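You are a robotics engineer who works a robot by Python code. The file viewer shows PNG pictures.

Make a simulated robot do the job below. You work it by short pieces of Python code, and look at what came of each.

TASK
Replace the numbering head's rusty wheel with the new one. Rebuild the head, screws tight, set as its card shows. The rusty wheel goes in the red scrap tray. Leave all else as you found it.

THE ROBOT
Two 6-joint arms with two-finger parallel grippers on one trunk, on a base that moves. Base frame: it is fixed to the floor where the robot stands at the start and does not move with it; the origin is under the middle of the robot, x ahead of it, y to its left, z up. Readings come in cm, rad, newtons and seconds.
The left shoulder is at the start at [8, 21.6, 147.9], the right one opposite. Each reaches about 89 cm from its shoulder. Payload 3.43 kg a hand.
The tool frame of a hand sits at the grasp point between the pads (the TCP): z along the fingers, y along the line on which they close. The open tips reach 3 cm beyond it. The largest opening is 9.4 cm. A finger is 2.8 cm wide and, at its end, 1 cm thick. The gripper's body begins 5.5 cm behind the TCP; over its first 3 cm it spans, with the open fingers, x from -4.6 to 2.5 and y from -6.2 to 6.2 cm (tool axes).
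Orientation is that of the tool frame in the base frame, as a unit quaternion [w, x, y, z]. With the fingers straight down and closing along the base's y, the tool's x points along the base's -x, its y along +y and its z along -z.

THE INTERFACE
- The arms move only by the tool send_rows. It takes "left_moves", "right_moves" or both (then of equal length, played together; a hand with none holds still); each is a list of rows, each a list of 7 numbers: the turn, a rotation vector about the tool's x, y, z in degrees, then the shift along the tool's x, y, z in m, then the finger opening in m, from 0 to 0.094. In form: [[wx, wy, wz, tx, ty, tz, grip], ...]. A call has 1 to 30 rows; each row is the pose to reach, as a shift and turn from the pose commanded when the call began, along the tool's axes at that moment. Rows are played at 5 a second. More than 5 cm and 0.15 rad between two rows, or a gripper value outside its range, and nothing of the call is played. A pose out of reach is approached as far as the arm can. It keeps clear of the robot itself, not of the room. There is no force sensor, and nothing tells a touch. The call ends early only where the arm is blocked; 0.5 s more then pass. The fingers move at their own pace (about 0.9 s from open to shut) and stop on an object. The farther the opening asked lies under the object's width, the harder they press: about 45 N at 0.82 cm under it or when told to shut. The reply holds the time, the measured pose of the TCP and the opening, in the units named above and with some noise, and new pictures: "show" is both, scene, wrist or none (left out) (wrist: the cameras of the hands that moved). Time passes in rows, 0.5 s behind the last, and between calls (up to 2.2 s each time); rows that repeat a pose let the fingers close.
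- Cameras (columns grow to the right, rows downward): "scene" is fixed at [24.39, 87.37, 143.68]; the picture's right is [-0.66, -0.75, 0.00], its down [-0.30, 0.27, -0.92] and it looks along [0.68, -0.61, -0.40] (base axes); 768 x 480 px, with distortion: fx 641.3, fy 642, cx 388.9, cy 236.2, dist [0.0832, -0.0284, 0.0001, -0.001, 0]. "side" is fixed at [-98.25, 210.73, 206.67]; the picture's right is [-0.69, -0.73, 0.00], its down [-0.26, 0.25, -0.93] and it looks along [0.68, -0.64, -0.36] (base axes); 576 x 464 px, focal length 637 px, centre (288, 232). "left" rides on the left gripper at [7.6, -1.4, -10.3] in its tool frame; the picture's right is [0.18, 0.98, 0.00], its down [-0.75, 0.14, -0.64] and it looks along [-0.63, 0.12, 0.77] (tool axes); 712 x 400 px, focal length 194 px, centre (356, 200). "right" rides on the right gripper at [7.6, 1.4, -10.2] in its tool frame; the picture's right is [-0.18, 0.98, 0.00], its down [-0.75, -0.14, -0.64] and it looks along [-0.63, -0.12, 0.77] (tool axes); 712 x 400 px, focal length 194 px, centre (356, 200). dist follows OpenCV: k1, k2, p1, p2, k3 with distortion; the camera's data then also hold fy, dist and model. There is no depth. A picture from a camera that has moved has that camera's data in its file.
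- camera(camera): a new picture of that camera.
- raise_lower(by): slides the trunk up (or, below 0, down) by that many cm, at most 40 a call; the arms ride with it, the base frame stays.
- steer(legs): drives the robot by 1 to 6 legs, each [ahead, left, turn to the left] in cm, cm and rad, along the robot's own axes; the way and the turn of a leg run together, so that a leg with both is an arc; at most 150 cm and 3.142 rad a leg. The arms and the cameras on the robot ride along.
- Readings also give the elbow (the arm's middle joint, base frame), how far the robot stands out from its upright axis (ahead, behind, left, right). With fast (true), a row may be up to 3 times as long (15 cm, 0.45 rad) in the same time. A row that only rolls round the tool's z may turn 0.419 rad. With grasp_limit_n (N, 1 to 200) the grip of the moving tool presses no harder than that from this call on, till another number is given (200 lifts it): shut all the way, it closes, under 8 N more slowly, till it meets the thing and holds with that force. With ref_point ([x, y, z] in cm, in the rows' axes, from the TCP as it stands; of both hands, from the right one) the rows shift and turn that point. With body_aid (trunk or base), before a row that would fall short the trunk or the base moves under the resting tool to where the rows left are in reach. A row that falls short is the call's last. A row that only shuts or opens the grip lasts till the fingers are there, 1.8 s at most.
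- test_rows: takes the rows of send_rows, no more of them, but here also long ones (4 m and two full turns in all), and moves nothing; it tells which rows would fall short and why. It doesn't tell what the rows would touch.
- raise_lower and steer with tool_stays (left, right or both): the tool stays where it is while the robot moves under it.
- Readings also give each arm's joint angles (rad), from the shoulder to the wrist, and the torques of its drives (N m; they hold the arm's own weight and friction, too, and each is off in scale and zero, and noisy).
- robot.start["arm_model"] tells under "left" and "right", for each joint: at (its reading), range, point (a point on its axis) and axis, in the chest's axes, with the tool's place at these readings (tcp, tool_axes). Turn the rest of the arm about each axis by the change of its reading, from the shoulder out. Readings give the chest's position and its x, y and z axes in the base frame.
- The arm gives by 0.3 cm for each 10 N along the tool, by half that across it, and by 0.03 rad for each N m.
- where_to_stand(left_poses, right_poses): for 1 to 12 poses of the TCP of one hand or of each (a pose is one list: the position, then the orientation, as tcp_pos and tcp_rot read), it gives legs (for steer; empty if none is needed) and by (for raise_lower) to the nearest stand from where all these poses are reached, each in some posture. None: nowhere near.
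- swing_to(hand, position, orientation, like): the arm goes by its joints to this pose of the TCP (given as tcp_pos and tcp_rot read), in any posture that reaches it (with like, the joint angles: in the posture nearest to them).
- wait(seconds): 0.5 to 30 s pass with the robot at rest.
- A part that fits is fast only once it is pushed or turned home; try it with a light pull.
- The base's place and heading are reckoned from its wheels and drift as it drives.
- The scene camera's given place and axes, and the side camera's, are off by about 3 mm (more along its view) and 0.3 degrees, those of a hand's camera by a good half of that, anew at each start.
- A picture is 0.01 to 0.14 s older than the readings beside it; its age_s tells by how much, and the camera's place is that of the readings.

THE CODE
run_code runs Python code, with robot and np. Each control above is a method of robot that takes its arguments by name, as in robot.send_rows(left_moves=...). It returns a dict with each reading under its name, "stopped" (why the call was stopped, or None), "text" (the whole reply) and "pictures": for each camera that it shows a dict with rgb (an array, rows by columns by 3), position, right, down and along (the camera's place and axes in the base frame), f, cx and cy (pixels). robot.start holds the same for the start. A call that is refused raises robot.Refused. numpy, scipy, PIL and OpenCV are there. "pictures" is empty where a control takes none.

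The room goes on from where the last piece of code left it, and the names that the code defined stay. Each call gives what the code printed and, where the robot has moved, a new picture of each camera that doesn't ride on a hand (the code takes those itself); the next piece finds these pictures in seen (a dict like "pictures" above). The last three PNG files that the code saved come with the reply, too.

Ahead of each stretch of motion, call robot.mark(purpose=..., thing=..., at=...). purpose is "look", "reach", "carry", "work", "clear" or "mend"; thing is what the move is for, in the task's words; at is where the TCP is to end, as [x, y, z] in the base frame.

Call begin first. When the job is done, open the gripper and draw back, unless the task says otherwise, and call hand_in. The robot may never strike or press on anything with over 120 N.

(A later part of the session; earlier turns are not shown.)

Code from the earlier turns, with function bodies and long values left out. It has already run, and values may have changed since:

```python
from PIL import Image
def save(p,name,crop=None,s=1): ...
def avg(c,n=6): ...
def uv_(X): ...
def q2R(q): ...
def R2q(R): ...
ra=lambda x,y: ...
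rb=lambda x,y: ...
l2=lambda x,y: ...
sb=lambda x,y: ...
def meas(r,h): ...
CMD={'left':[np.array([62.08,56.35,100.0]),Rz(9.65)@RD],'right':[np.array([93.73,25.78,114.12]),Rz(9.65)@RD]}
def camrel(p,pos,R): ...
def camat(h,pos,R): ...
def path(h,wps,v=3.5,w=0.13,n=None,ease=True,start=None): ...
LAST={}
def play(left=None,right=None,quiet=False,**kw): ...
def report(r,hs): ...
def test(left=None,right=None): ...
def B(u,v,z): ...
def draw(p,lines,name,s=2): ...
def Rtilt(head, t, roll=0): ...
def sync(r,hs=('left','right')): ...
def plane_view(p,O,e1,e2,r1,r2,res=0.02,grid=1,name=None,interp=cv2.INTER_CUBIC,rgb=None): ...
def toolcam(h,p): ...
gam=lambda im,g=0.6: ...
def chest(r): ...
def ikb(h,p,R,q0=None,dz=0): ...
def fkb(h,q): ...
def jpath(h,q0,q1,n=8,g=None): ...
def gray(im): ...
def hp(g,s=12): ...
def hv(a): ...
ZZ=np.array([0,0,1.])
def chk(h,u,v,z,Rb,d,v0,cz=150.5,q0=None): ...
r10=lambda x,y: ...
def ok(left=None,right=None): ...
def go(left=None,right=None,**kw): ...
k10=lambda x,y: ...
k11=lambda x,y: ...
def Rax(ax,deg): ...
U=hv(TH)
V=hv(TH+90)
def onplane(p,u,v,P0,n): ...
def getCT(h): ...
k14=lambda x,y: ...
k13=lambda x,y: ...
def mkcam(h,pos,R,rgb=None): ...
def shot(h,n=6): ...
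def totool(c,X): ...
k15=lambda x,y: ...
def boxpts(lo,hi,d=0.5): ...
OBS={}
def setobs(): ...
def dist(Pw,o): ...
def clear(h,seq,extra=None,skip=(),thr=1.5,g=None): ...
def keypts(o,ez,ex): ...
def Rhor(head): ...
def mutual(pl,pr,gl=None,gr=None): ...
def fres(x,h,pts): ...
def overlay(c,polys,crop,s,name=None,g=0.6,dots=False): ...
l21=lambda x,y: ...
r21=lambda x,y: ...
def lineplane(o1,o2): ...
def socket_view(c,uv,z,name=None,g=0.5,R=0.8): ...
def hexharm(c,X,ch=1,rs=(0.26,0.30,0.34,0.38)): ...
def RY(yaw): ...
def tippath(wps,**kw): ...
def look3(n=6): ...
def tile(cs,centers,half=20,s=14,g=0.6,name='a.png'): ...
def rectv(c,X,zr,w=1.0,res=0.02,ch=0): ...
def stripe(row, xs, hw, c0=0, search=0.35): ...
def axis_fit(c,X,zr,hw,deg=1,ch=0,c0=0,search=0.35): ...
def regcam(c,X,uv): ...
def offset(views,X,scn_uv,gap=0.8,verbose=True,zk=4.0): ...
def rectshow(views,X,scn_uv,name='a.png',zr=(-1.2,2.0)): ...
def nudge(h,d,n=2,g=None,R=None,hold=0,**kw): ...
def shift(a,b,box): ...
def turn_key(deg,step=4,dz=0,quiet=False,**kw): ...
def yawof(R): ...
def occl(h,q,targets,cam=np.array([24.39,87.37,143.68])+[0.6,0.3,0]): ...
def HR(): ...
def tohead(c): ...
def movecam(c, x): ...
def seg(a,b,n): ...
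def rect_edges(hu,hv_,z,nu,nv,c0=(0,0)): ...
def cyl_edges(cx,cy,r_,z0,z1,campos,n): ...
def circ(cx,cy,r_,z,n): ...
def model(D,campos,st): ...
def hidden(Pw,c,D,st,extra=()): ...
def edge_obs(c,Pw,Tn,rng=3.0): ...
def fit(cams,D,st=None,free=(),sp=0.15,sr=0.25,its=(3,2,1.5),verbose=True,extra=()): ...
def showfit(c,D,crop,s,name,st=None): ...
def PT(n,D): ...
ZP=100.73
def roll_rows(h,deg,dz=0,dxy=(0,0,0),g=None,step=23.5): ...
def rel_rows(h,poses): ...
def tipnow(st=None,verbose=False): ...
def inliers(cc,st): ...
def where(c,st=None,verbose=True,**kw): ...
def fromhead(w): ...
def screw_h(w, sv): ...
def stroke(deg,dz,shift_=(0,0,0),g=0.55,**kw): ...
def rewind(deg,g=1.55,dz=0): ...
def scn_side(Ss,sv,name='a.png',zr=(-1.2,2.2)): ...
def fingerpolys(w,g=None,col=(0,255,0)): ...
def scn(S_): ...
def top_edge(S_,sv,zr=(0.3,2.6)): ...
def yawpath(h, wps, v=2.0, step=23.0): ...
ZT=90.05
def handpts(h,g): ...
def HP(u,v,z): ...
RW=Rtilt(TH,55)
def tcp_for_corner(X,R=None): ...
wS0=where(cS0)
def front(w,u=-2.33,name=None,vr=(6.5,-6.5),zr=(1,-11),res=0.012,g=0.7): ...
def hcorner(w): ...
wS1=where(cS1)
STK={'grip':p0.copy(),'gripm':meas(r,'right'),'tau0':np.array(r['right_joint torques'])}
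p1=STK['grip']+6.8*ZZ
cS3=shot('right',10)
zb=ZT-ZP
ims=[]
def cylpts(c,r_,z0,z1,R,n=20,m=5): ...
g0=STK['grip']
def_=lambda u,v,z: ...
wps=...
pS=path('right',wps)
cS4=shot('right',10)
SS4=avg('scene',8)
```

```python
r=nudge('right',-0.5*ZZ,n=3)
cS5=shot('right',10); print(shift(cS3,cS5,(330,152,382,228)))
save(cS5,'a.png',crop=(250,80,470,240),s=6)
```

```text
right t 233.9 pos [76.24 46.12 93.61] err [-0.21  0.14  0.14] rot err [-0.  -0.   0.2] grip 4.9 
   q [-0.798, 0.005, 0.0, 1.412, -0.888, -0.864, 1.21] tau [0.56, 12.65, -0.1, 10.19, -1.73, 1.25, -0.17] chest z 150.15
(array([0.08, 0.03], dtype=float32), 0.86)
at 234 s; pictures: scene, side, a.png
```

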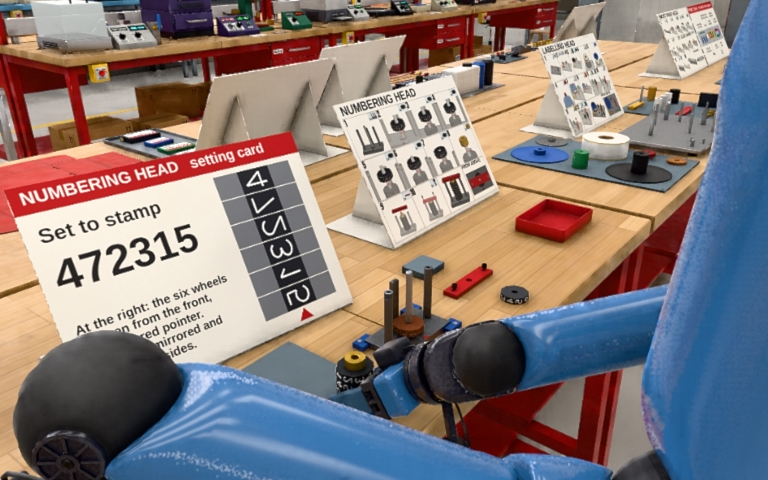

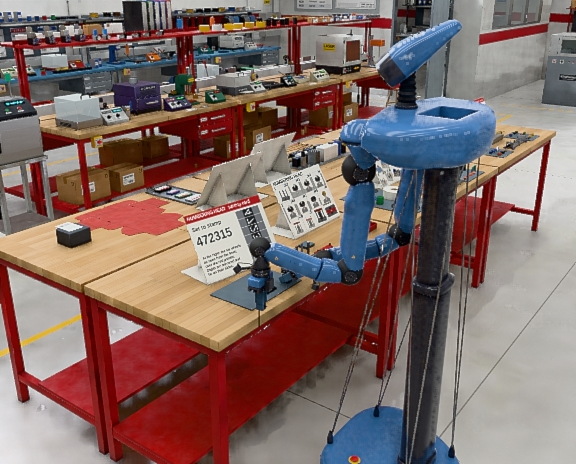

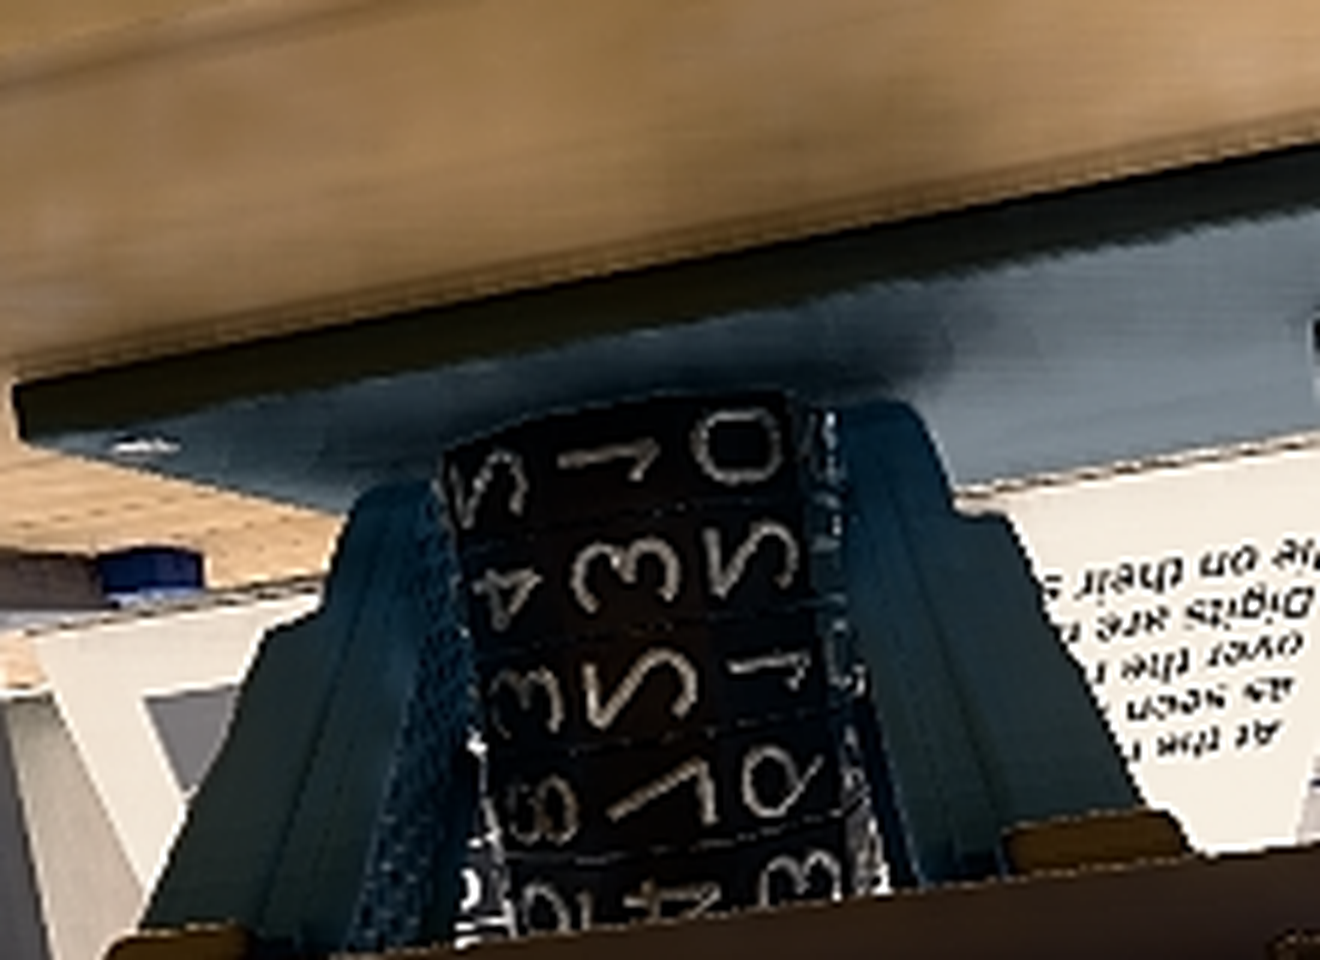

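```python
r=nudge('right',-0.22*ZZ,n=2)
cS6=shot('right',10); print(shift(cS3,cS6,(330,152,382,228)), shift(cS4,cS5,(240,125,275,152)), shift(cS5,cS6,(240,132,275,159)))
save(cS6,'a.png',crop=(250,80,470,240),s=6)
```

```text
right t 234.4 pos [76.29 46.11 93.47] err [-0.16  0.13  0.22] rot err [-0.  -0.   0.2] grip 4.9 
   q [-0.796, 0.007, 0.0, 1.407, -0.892, -0.859, 1.215] tau [0.42, 10.67, -0.55, 7.23, -1.35, 1.17, 0.0] chest z 150.16
(array([0.08, 0.04], dtype=float32), 0.85) (array([2.26, 7.81], dtype=float32), 0.99) (array([0.54, 1.63], dtype=float32), 0.99)
at 234 s; pictures: scene, side, a.png
```

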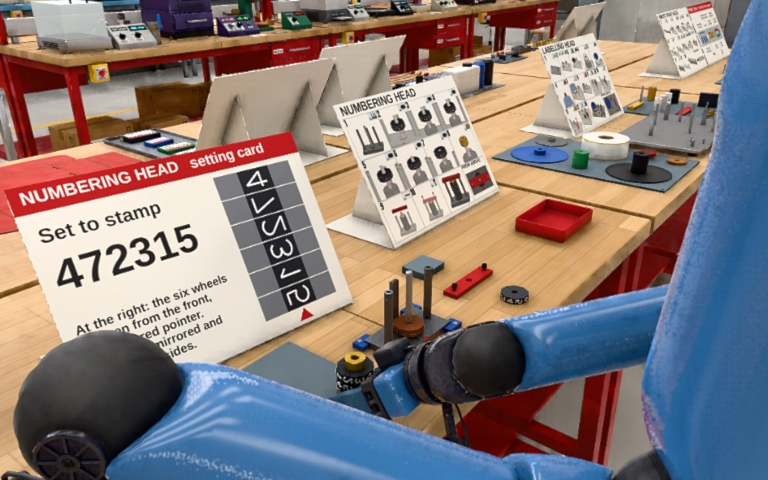

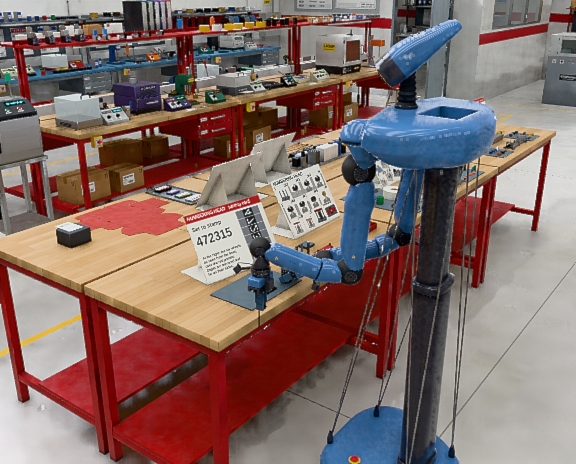

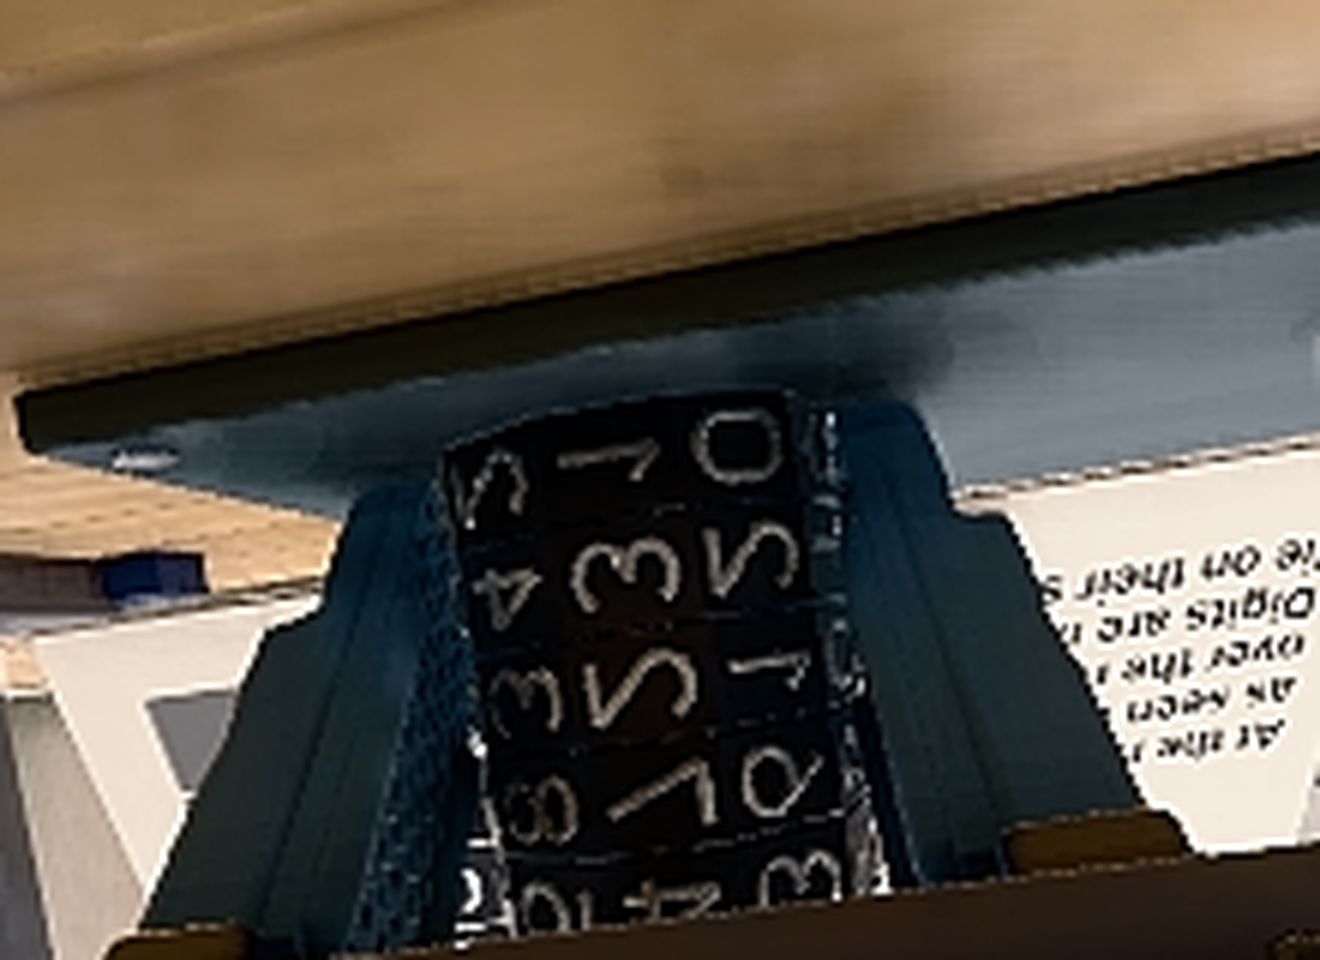

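```python
STK['set']=CMD['right'][0].copy(); STK['setm']=meas(LAST,'right')
robot.mark(purpose="clear",thing="upper five wheels",at=[float(x) for x in STK['set']-5*U])
p0=STK['set']+0.05*ZZ
r=go(right=[(p0,RW,4.6),(p0,RW,5.2),(p0,RW,5.8),(p0,RW,6.3)])
cS7=shot('right',10); print(shift(cS6,cS7,(330,152,382,228)),shift(cS6,cS7,(240,132,275,159)))
save(cS7,'a.png',crop=(250,80,470,240),s=6)
OBS['stackM']=('cyl',(-4.5,17.5),2.5,90.5,98.0)
gR=STK['grip']+np.array([0,0,-1.22]); preR=gR-4.2*U
wps=[(p0-2.5*U+0.3*ZZ,None,6.3,1.6),(p0-5.2*U-0.6*V+0.9*ZZ,None,6.3,2.0),(p0-5.6*U-6*V+1.6*ZZ,None,6.0,3.5),(preR-2.6*U+3.0*V+0.5*ZZ,None,5.6,3.5),(preR,None,5.6,2.0)]
pR=path('right',wps); print(len(pR)); clear('right',pR); print(ok(None,pR))
```

```text
right t 235.8 pos [76.22 46.14 93.5 ] err [-0.23  0.16  0.2 ] rot err [0.  0.1 0.1] grip 6.31 
   q [-0.796, 0.009, 0.0, 1.401, -0.89, -0.857, 1.215] tau [0.57, 8.36, -0.9, 5.34, -0.8, 0.67, 0.06] chest z 150.08
(array([-0.74,  1.07], dtype=float32), 0.91) (array([-0.68,  1.36], dtype=float32), 0.99)
11
clearance right {('fing', 'bench'): (0.42, 0), ('fing', 'base'): (0.43, 10), ('fing', 'mat'): (-0.08, 0), ('fing', 'stackM'): (0.53, 0)}
True
at 236 s; pictures: scene, side, a.png
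```

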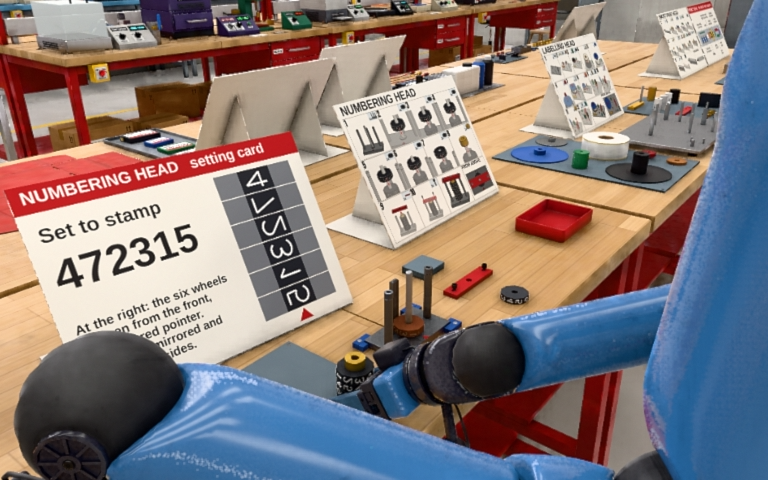

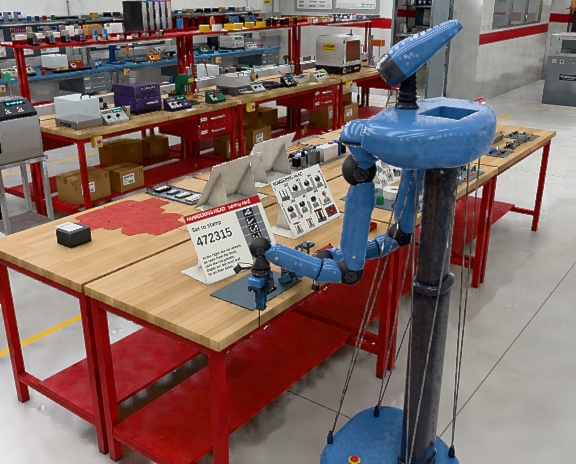

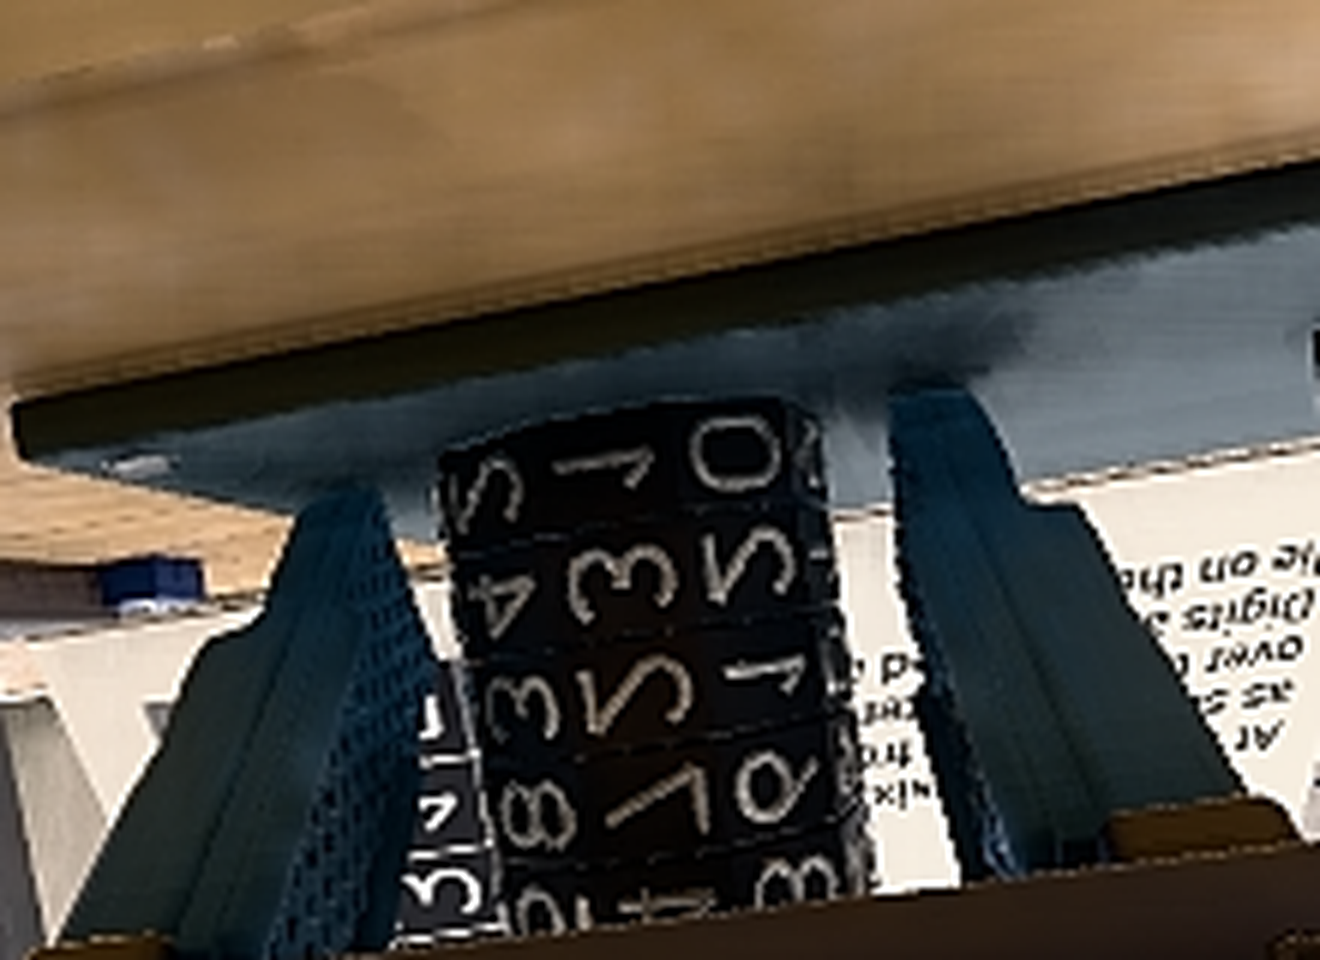

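```python
wps=[(p0-0.5*U+0.25*ZZ,None,6.3,0.6),(p0-2.5*U+0.5*ZZ,None,6.3,1.6),(p0-5.2*U-0.6*V+0.9*ZZ,None,6.3,2.0),(p0-5.6*U-6*V+1.6*ZZ,None,6.0,3.5),(preR-2.6*U+3.0*V+0.5*ZZ,None,5.6,3.5),(preR,None,5.6,2.0)]
pR=path('right',wps)
robot.mark(purpose="reach",thing="rusty wheel",at=[float(x) for x in gR])
r=go(right=pR)
cR0=shot('right',10); wR0=where(cR0); print('corner',hcorner(wR0).round(3)); SR0=avg('scene',8)
front(wR0,u=0,name='a.png'); save(SR0,'b.png',crop=(300,250,500,420),s=6)
```

```text
right t 238.7 pos [79.77 28.77 94.53] err [-0.26 -0.08  0.13] rot err [-0.1  0.2  0.5] grip 5.6 
   q [-0.286, -0.253, 0.0, 1.695, -0.461, -0.552, 0.565] tau [0.89, 3.63, -1.11, 6.54, -0.23, 1.31, -0.01] chest z 150.08
inliers 53 of 55 corr [ 0.09 -0.03  0.04] tcp [-5.92   0.007 -6.159]
corner [-4.275  0.014 -9.032]
at 239 s; pictures: scene, side, a.png, b.png
```

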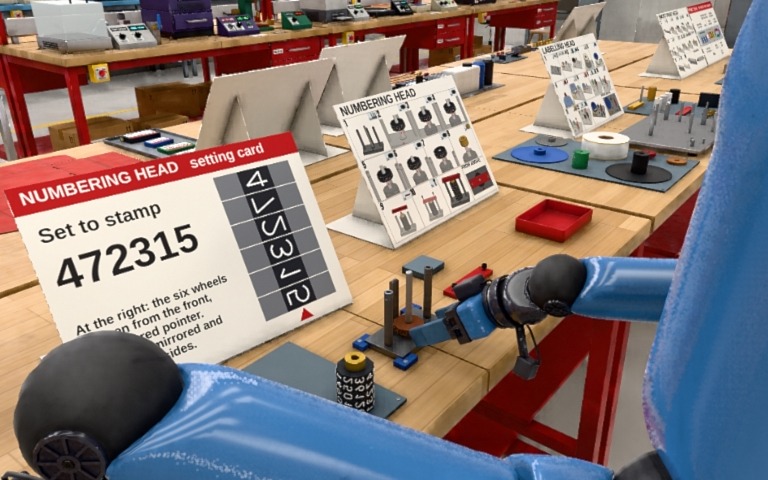

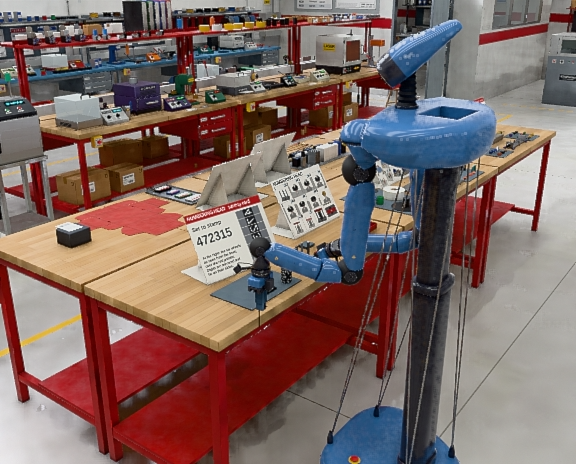

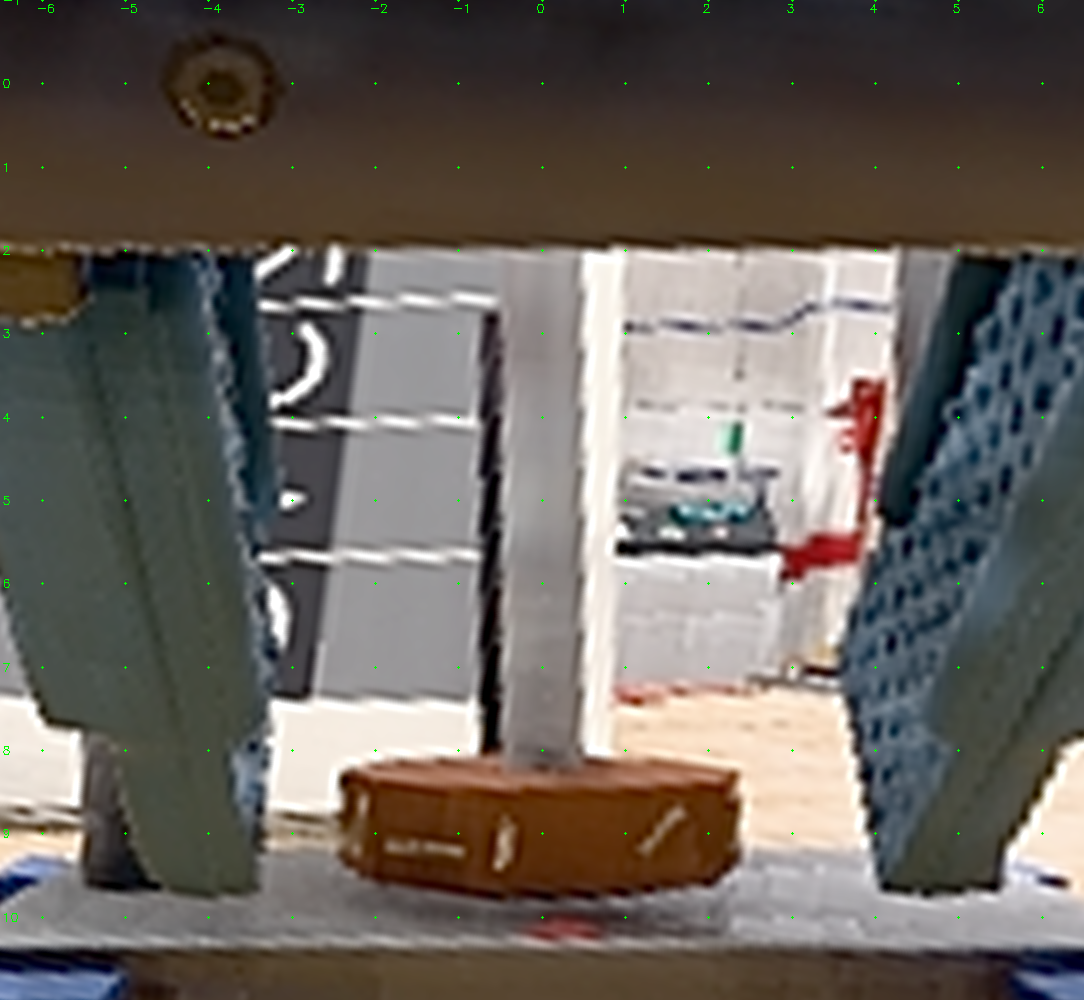

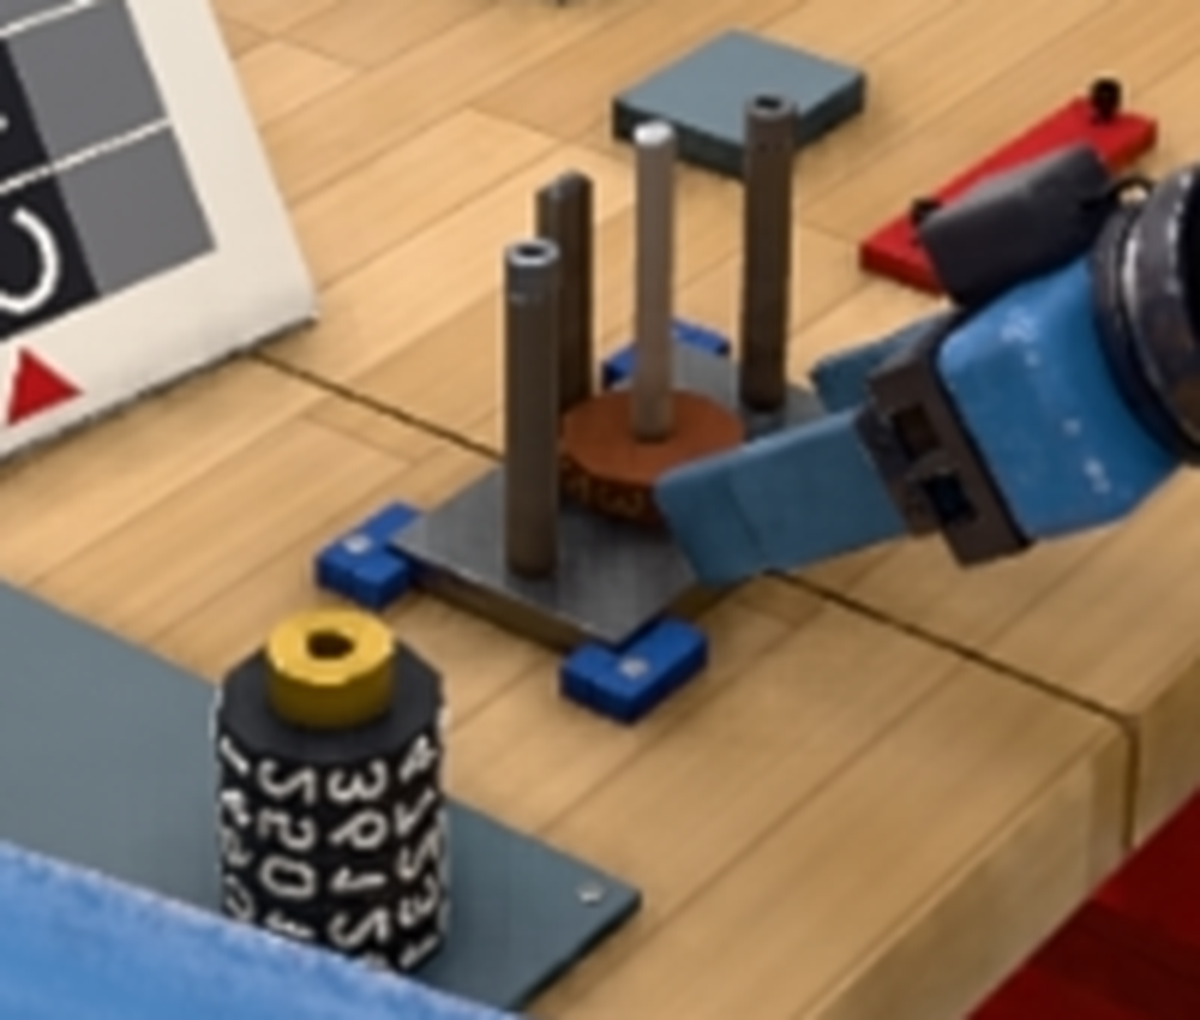

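```python
p0=CMD['right'][0]; tgt=p0+HR()@np.array([4.17,-0.03,-0.2])
seq=path('right',[(p0+HR()@np.array([1.5,-0.03,-0.15]),None,None),(tgt,None,None)],v=1.6)
seq+=[(tgt,RW,g) for g in (5.1,4.7,4.3,3.9,3.9)]
r=go(right=seq)
RUST={'grip':tgt.copy(),'gripm':meas(r,'right')}
cR1=shot('right',10); wR1=where(cR1); print('corner',hcorner(wR1).round(3))
front(wR1,u=0,name='a.png'); save(cR1,'b.png',crop=(250,80,470,240),s=6)
```

```text
right t 241.6 pos [84.03 29.63 94.43] err [-0.1   0.03  0.23] rot err [ 0.1 -0.2  0.1] grip 4.89 
   q [-0.248, -0.145, 0.0, 1.592, -0.412, -0.538, 0.506] tau [-1.24, 5.11, -0.4, 5.56, 0.0, 1.12, 0.04] chest z 150.08
inliers 48 of 76 corr [-0.12 -0.1  -0.01] tcp [-1.785 -0.01  -6.332]
corner [-1.250e-01 -1.000e-03 -9.197e+00]
at 242 s; pictures: scene, side, a.png, b.png
```

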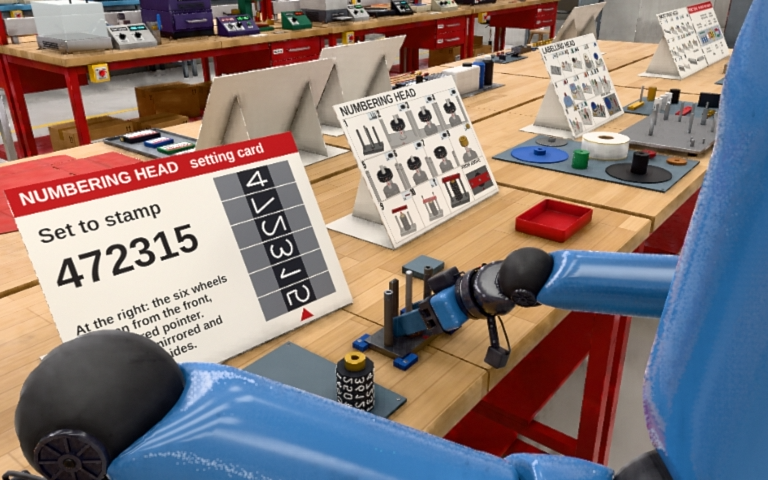

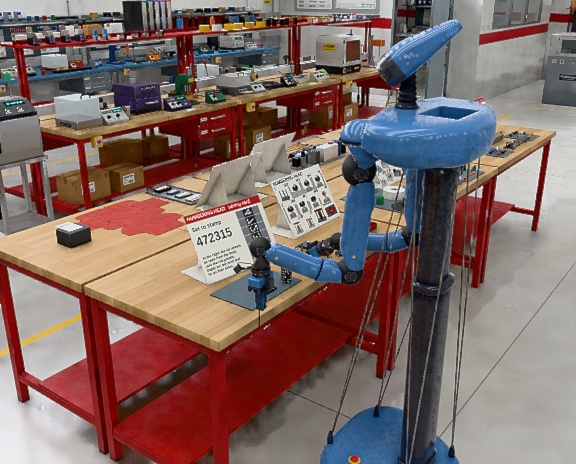

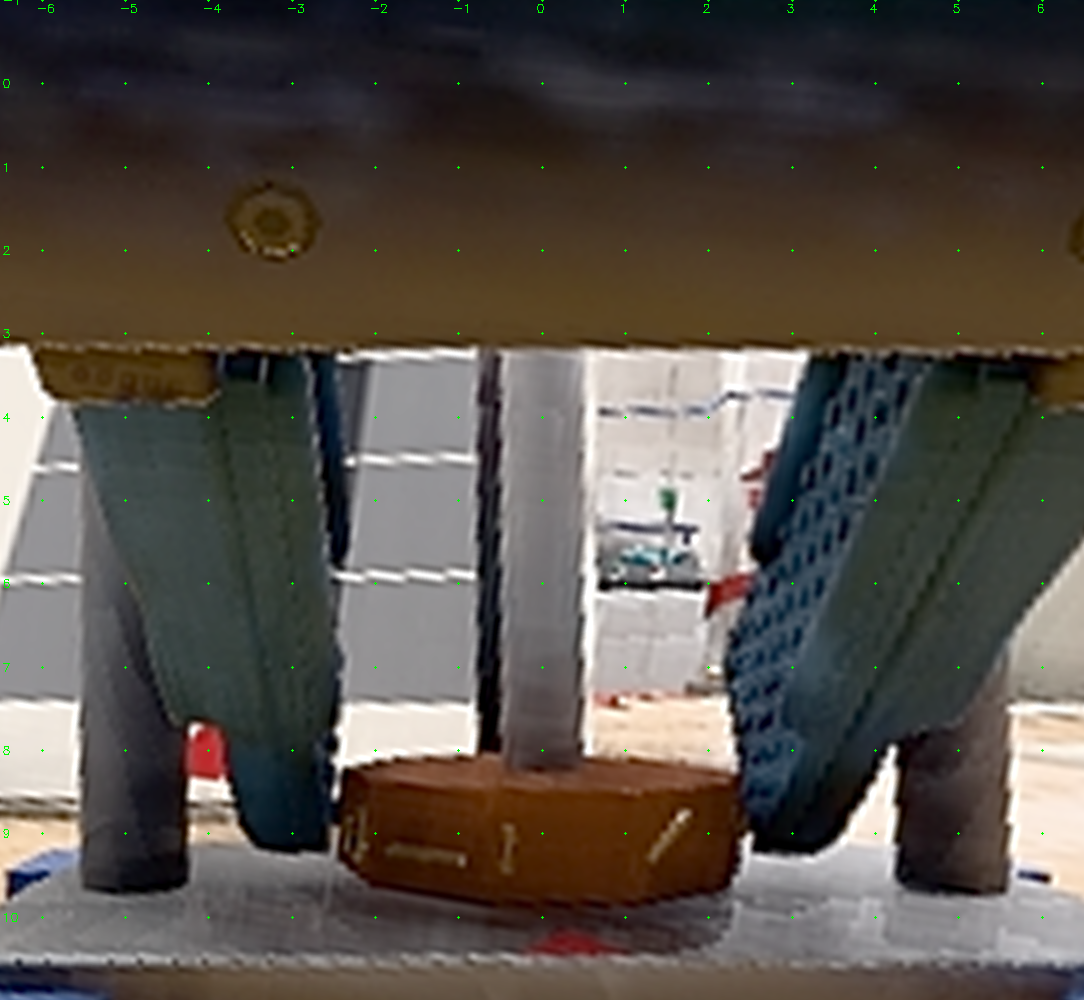

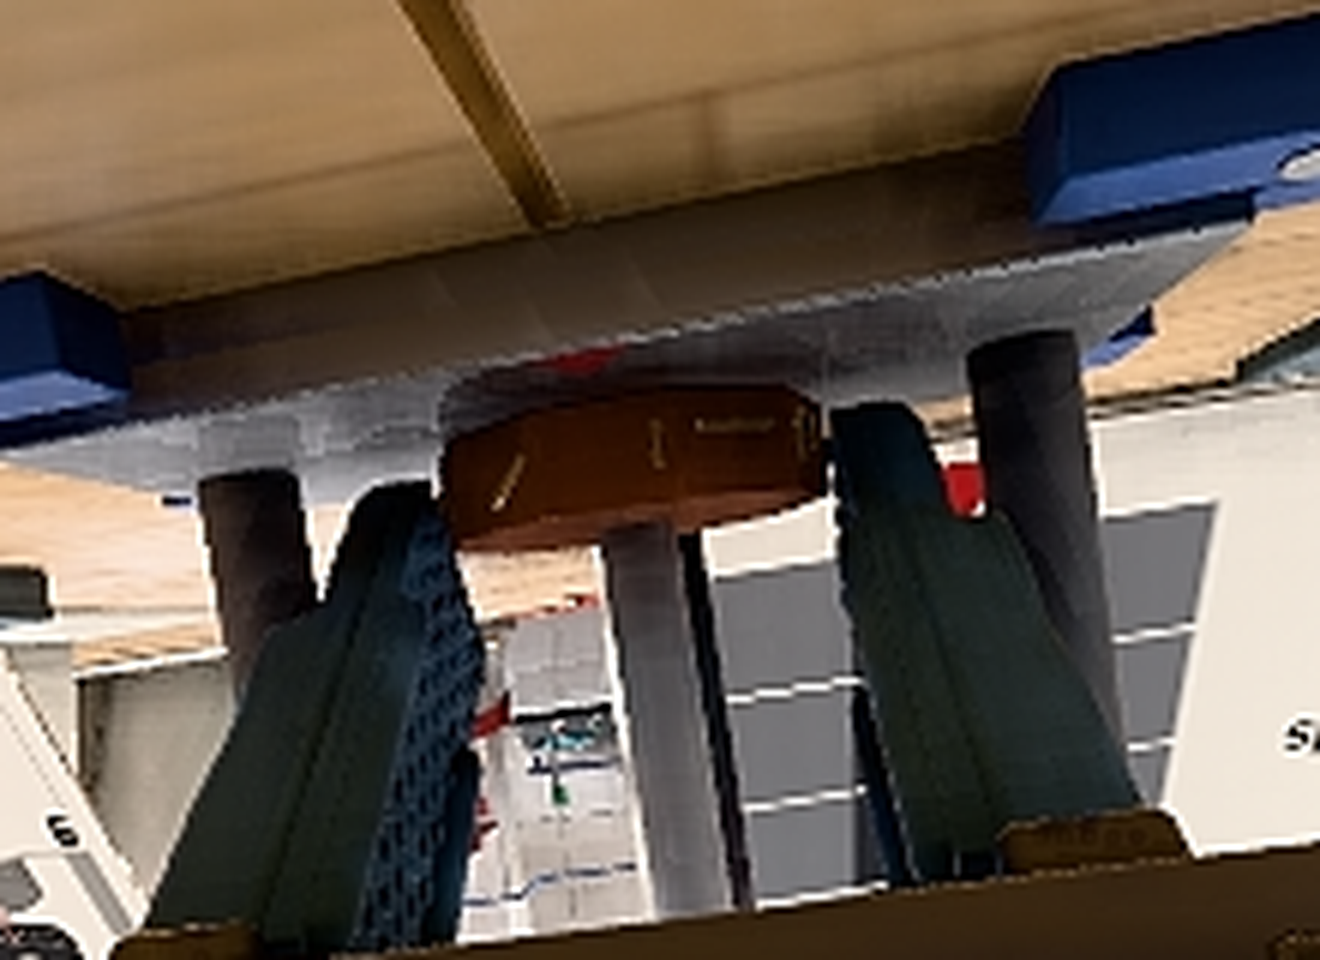

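```python
p1=RUST['grip']+10.35*ZZ
robot.mark(purpose="carry",thing="rusty wheel",at=[float(x) for x in p1])
r=go(right=path('right',[(p1,None,None)],v=1.2))
RUST['hover']=p1.copy(); RUST['hoverm']=meas(r,'right')
cR2=shot('right',12); SR2=avg('scene',10)
wR2=where(cR2); print('corner',hcorner(wR2).round(3))
save(cR2,'a.png',crop=(230,0,500,240),s=5); save(SR2,'b.png',crop=(340,210,500,380),s=6)
Sc=scn(SR2)
ims=[plane_view(Sc,[0,0,zb+h_],[0,-1,0],[-1,0,0],(42,68),(-12,10),res=0.04,grid=2) for h_ in (0,3.0)]
Image.fromarray(np.hstack(ims)).save('c.png')
```

```text
right t 244.1 pos [ 84.15  29.73 104.8 ] err [0.02 0.13 0.25] rot err [ 0.2 -0.   0.3] grip 4.89 
   q [-0.248, -0.161, 0.0, 1.934, -0.272, -0.846, 0.332] tau [0.25, 7.13, -0.37, 7.44, -0.4, 1.47, 0.02] chest z 150.13
inliers 115 of 200 corr [-0.14 -0.08  0.01] tcp [-1.663  0.1    4.048]
corner [-0.014  0.119  1.177]
at 244 s; pictures: scene, side, a.png, b.png, c.png
```

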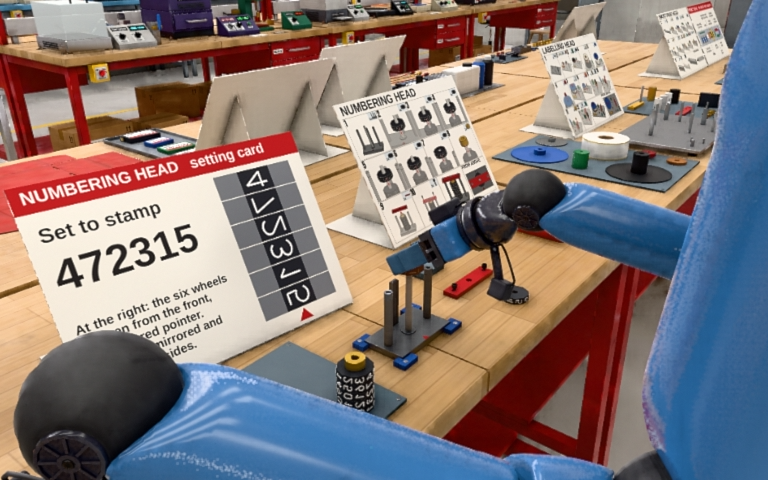

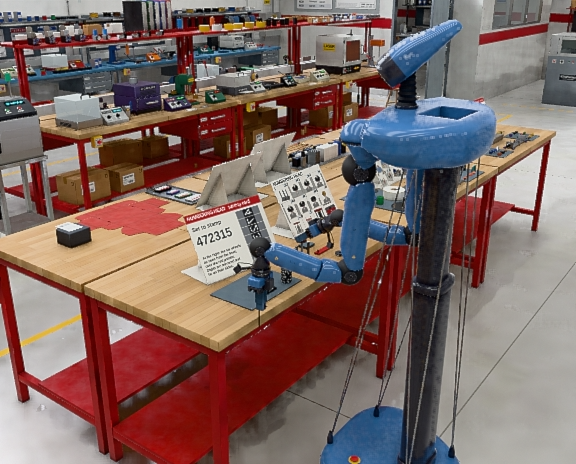

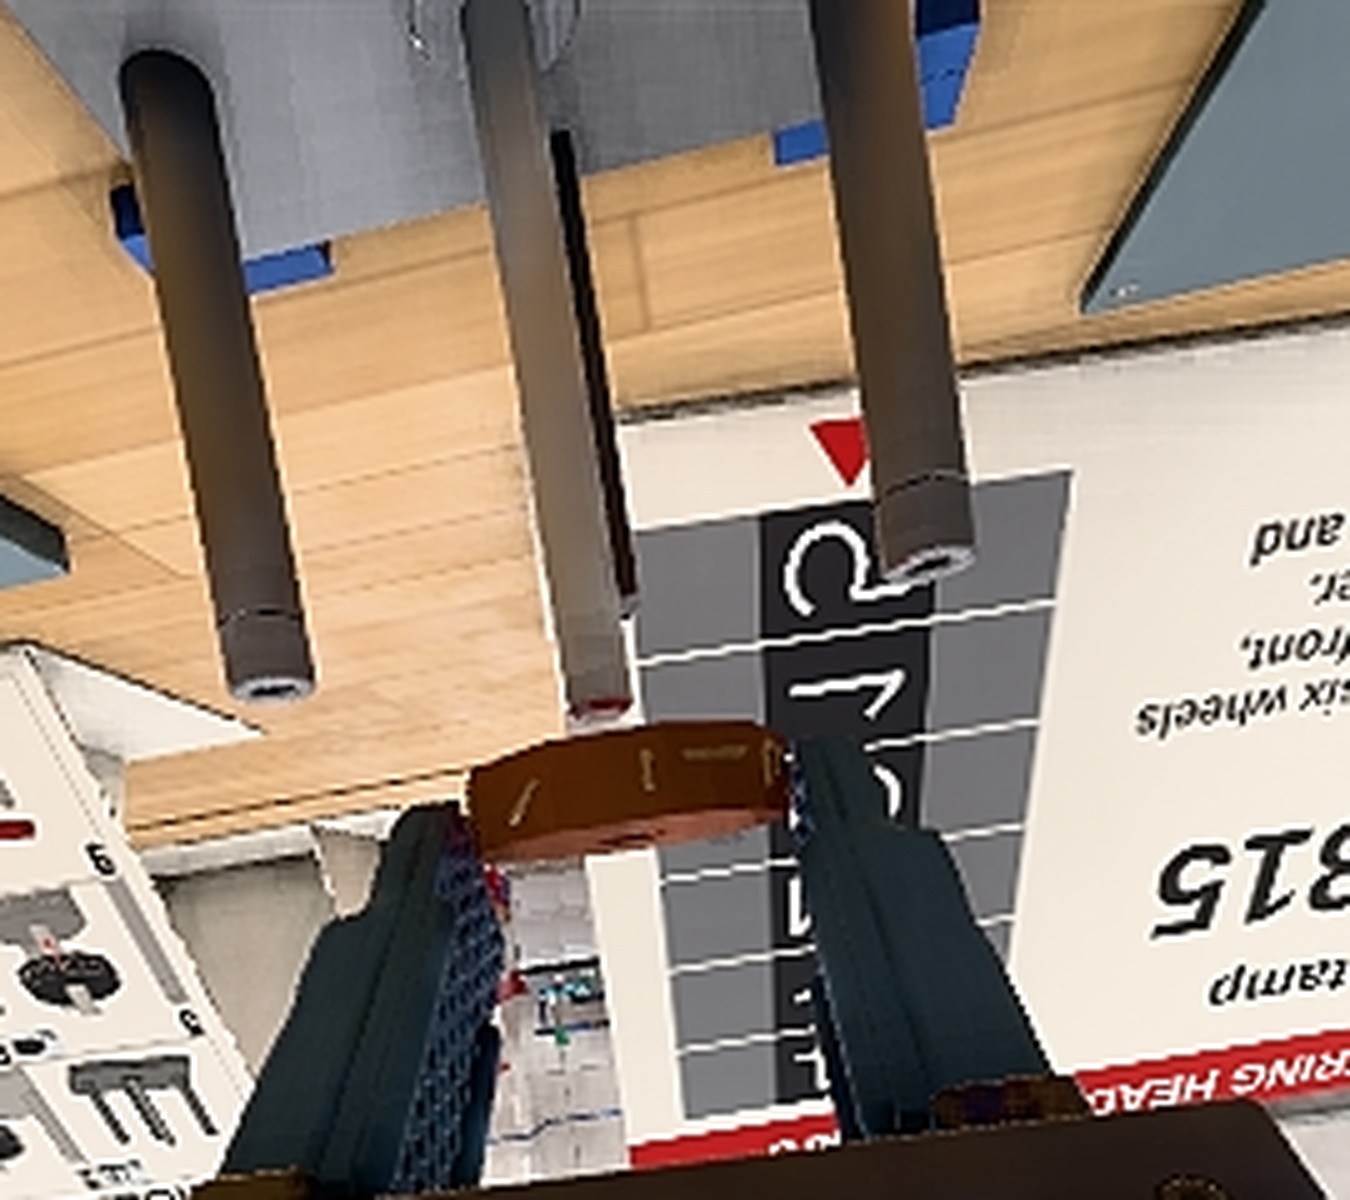

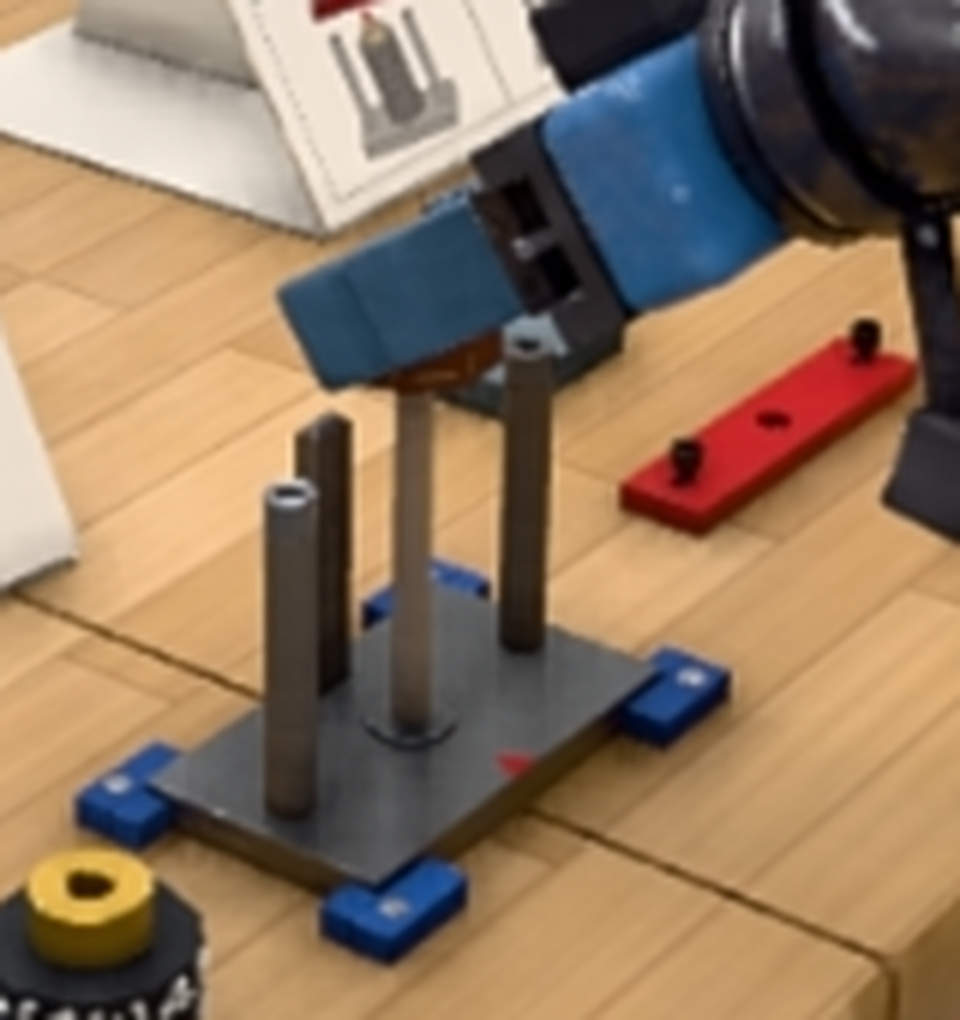

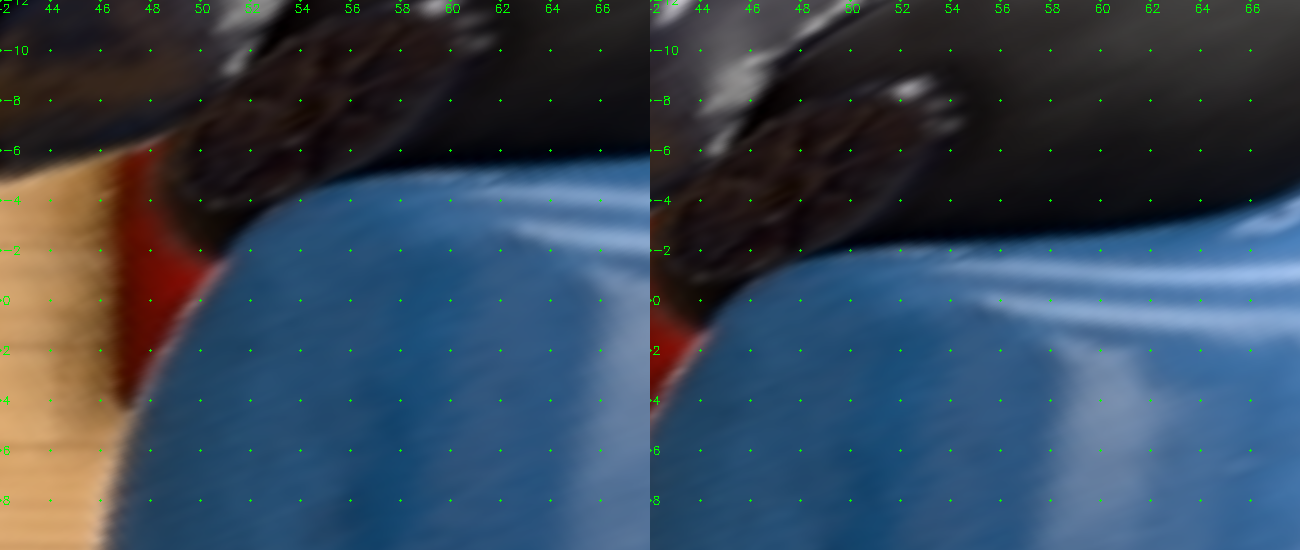

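```python
Sc=scn(SR0)
ims=[plane_view(Sc,[0,0,zb+h_],[0,-1,0],[-1,0,0],(42,68),(-14,10),res=0.04,grid=2) for h_ in (0,2.6)]
Image.fromarray(np.hstack(ims)).save('c.png')
save(SR0,'a.png',crop=(490,180,620,260),s=9)
```

```text
at 244 s; pictures: c.png, a.png
```

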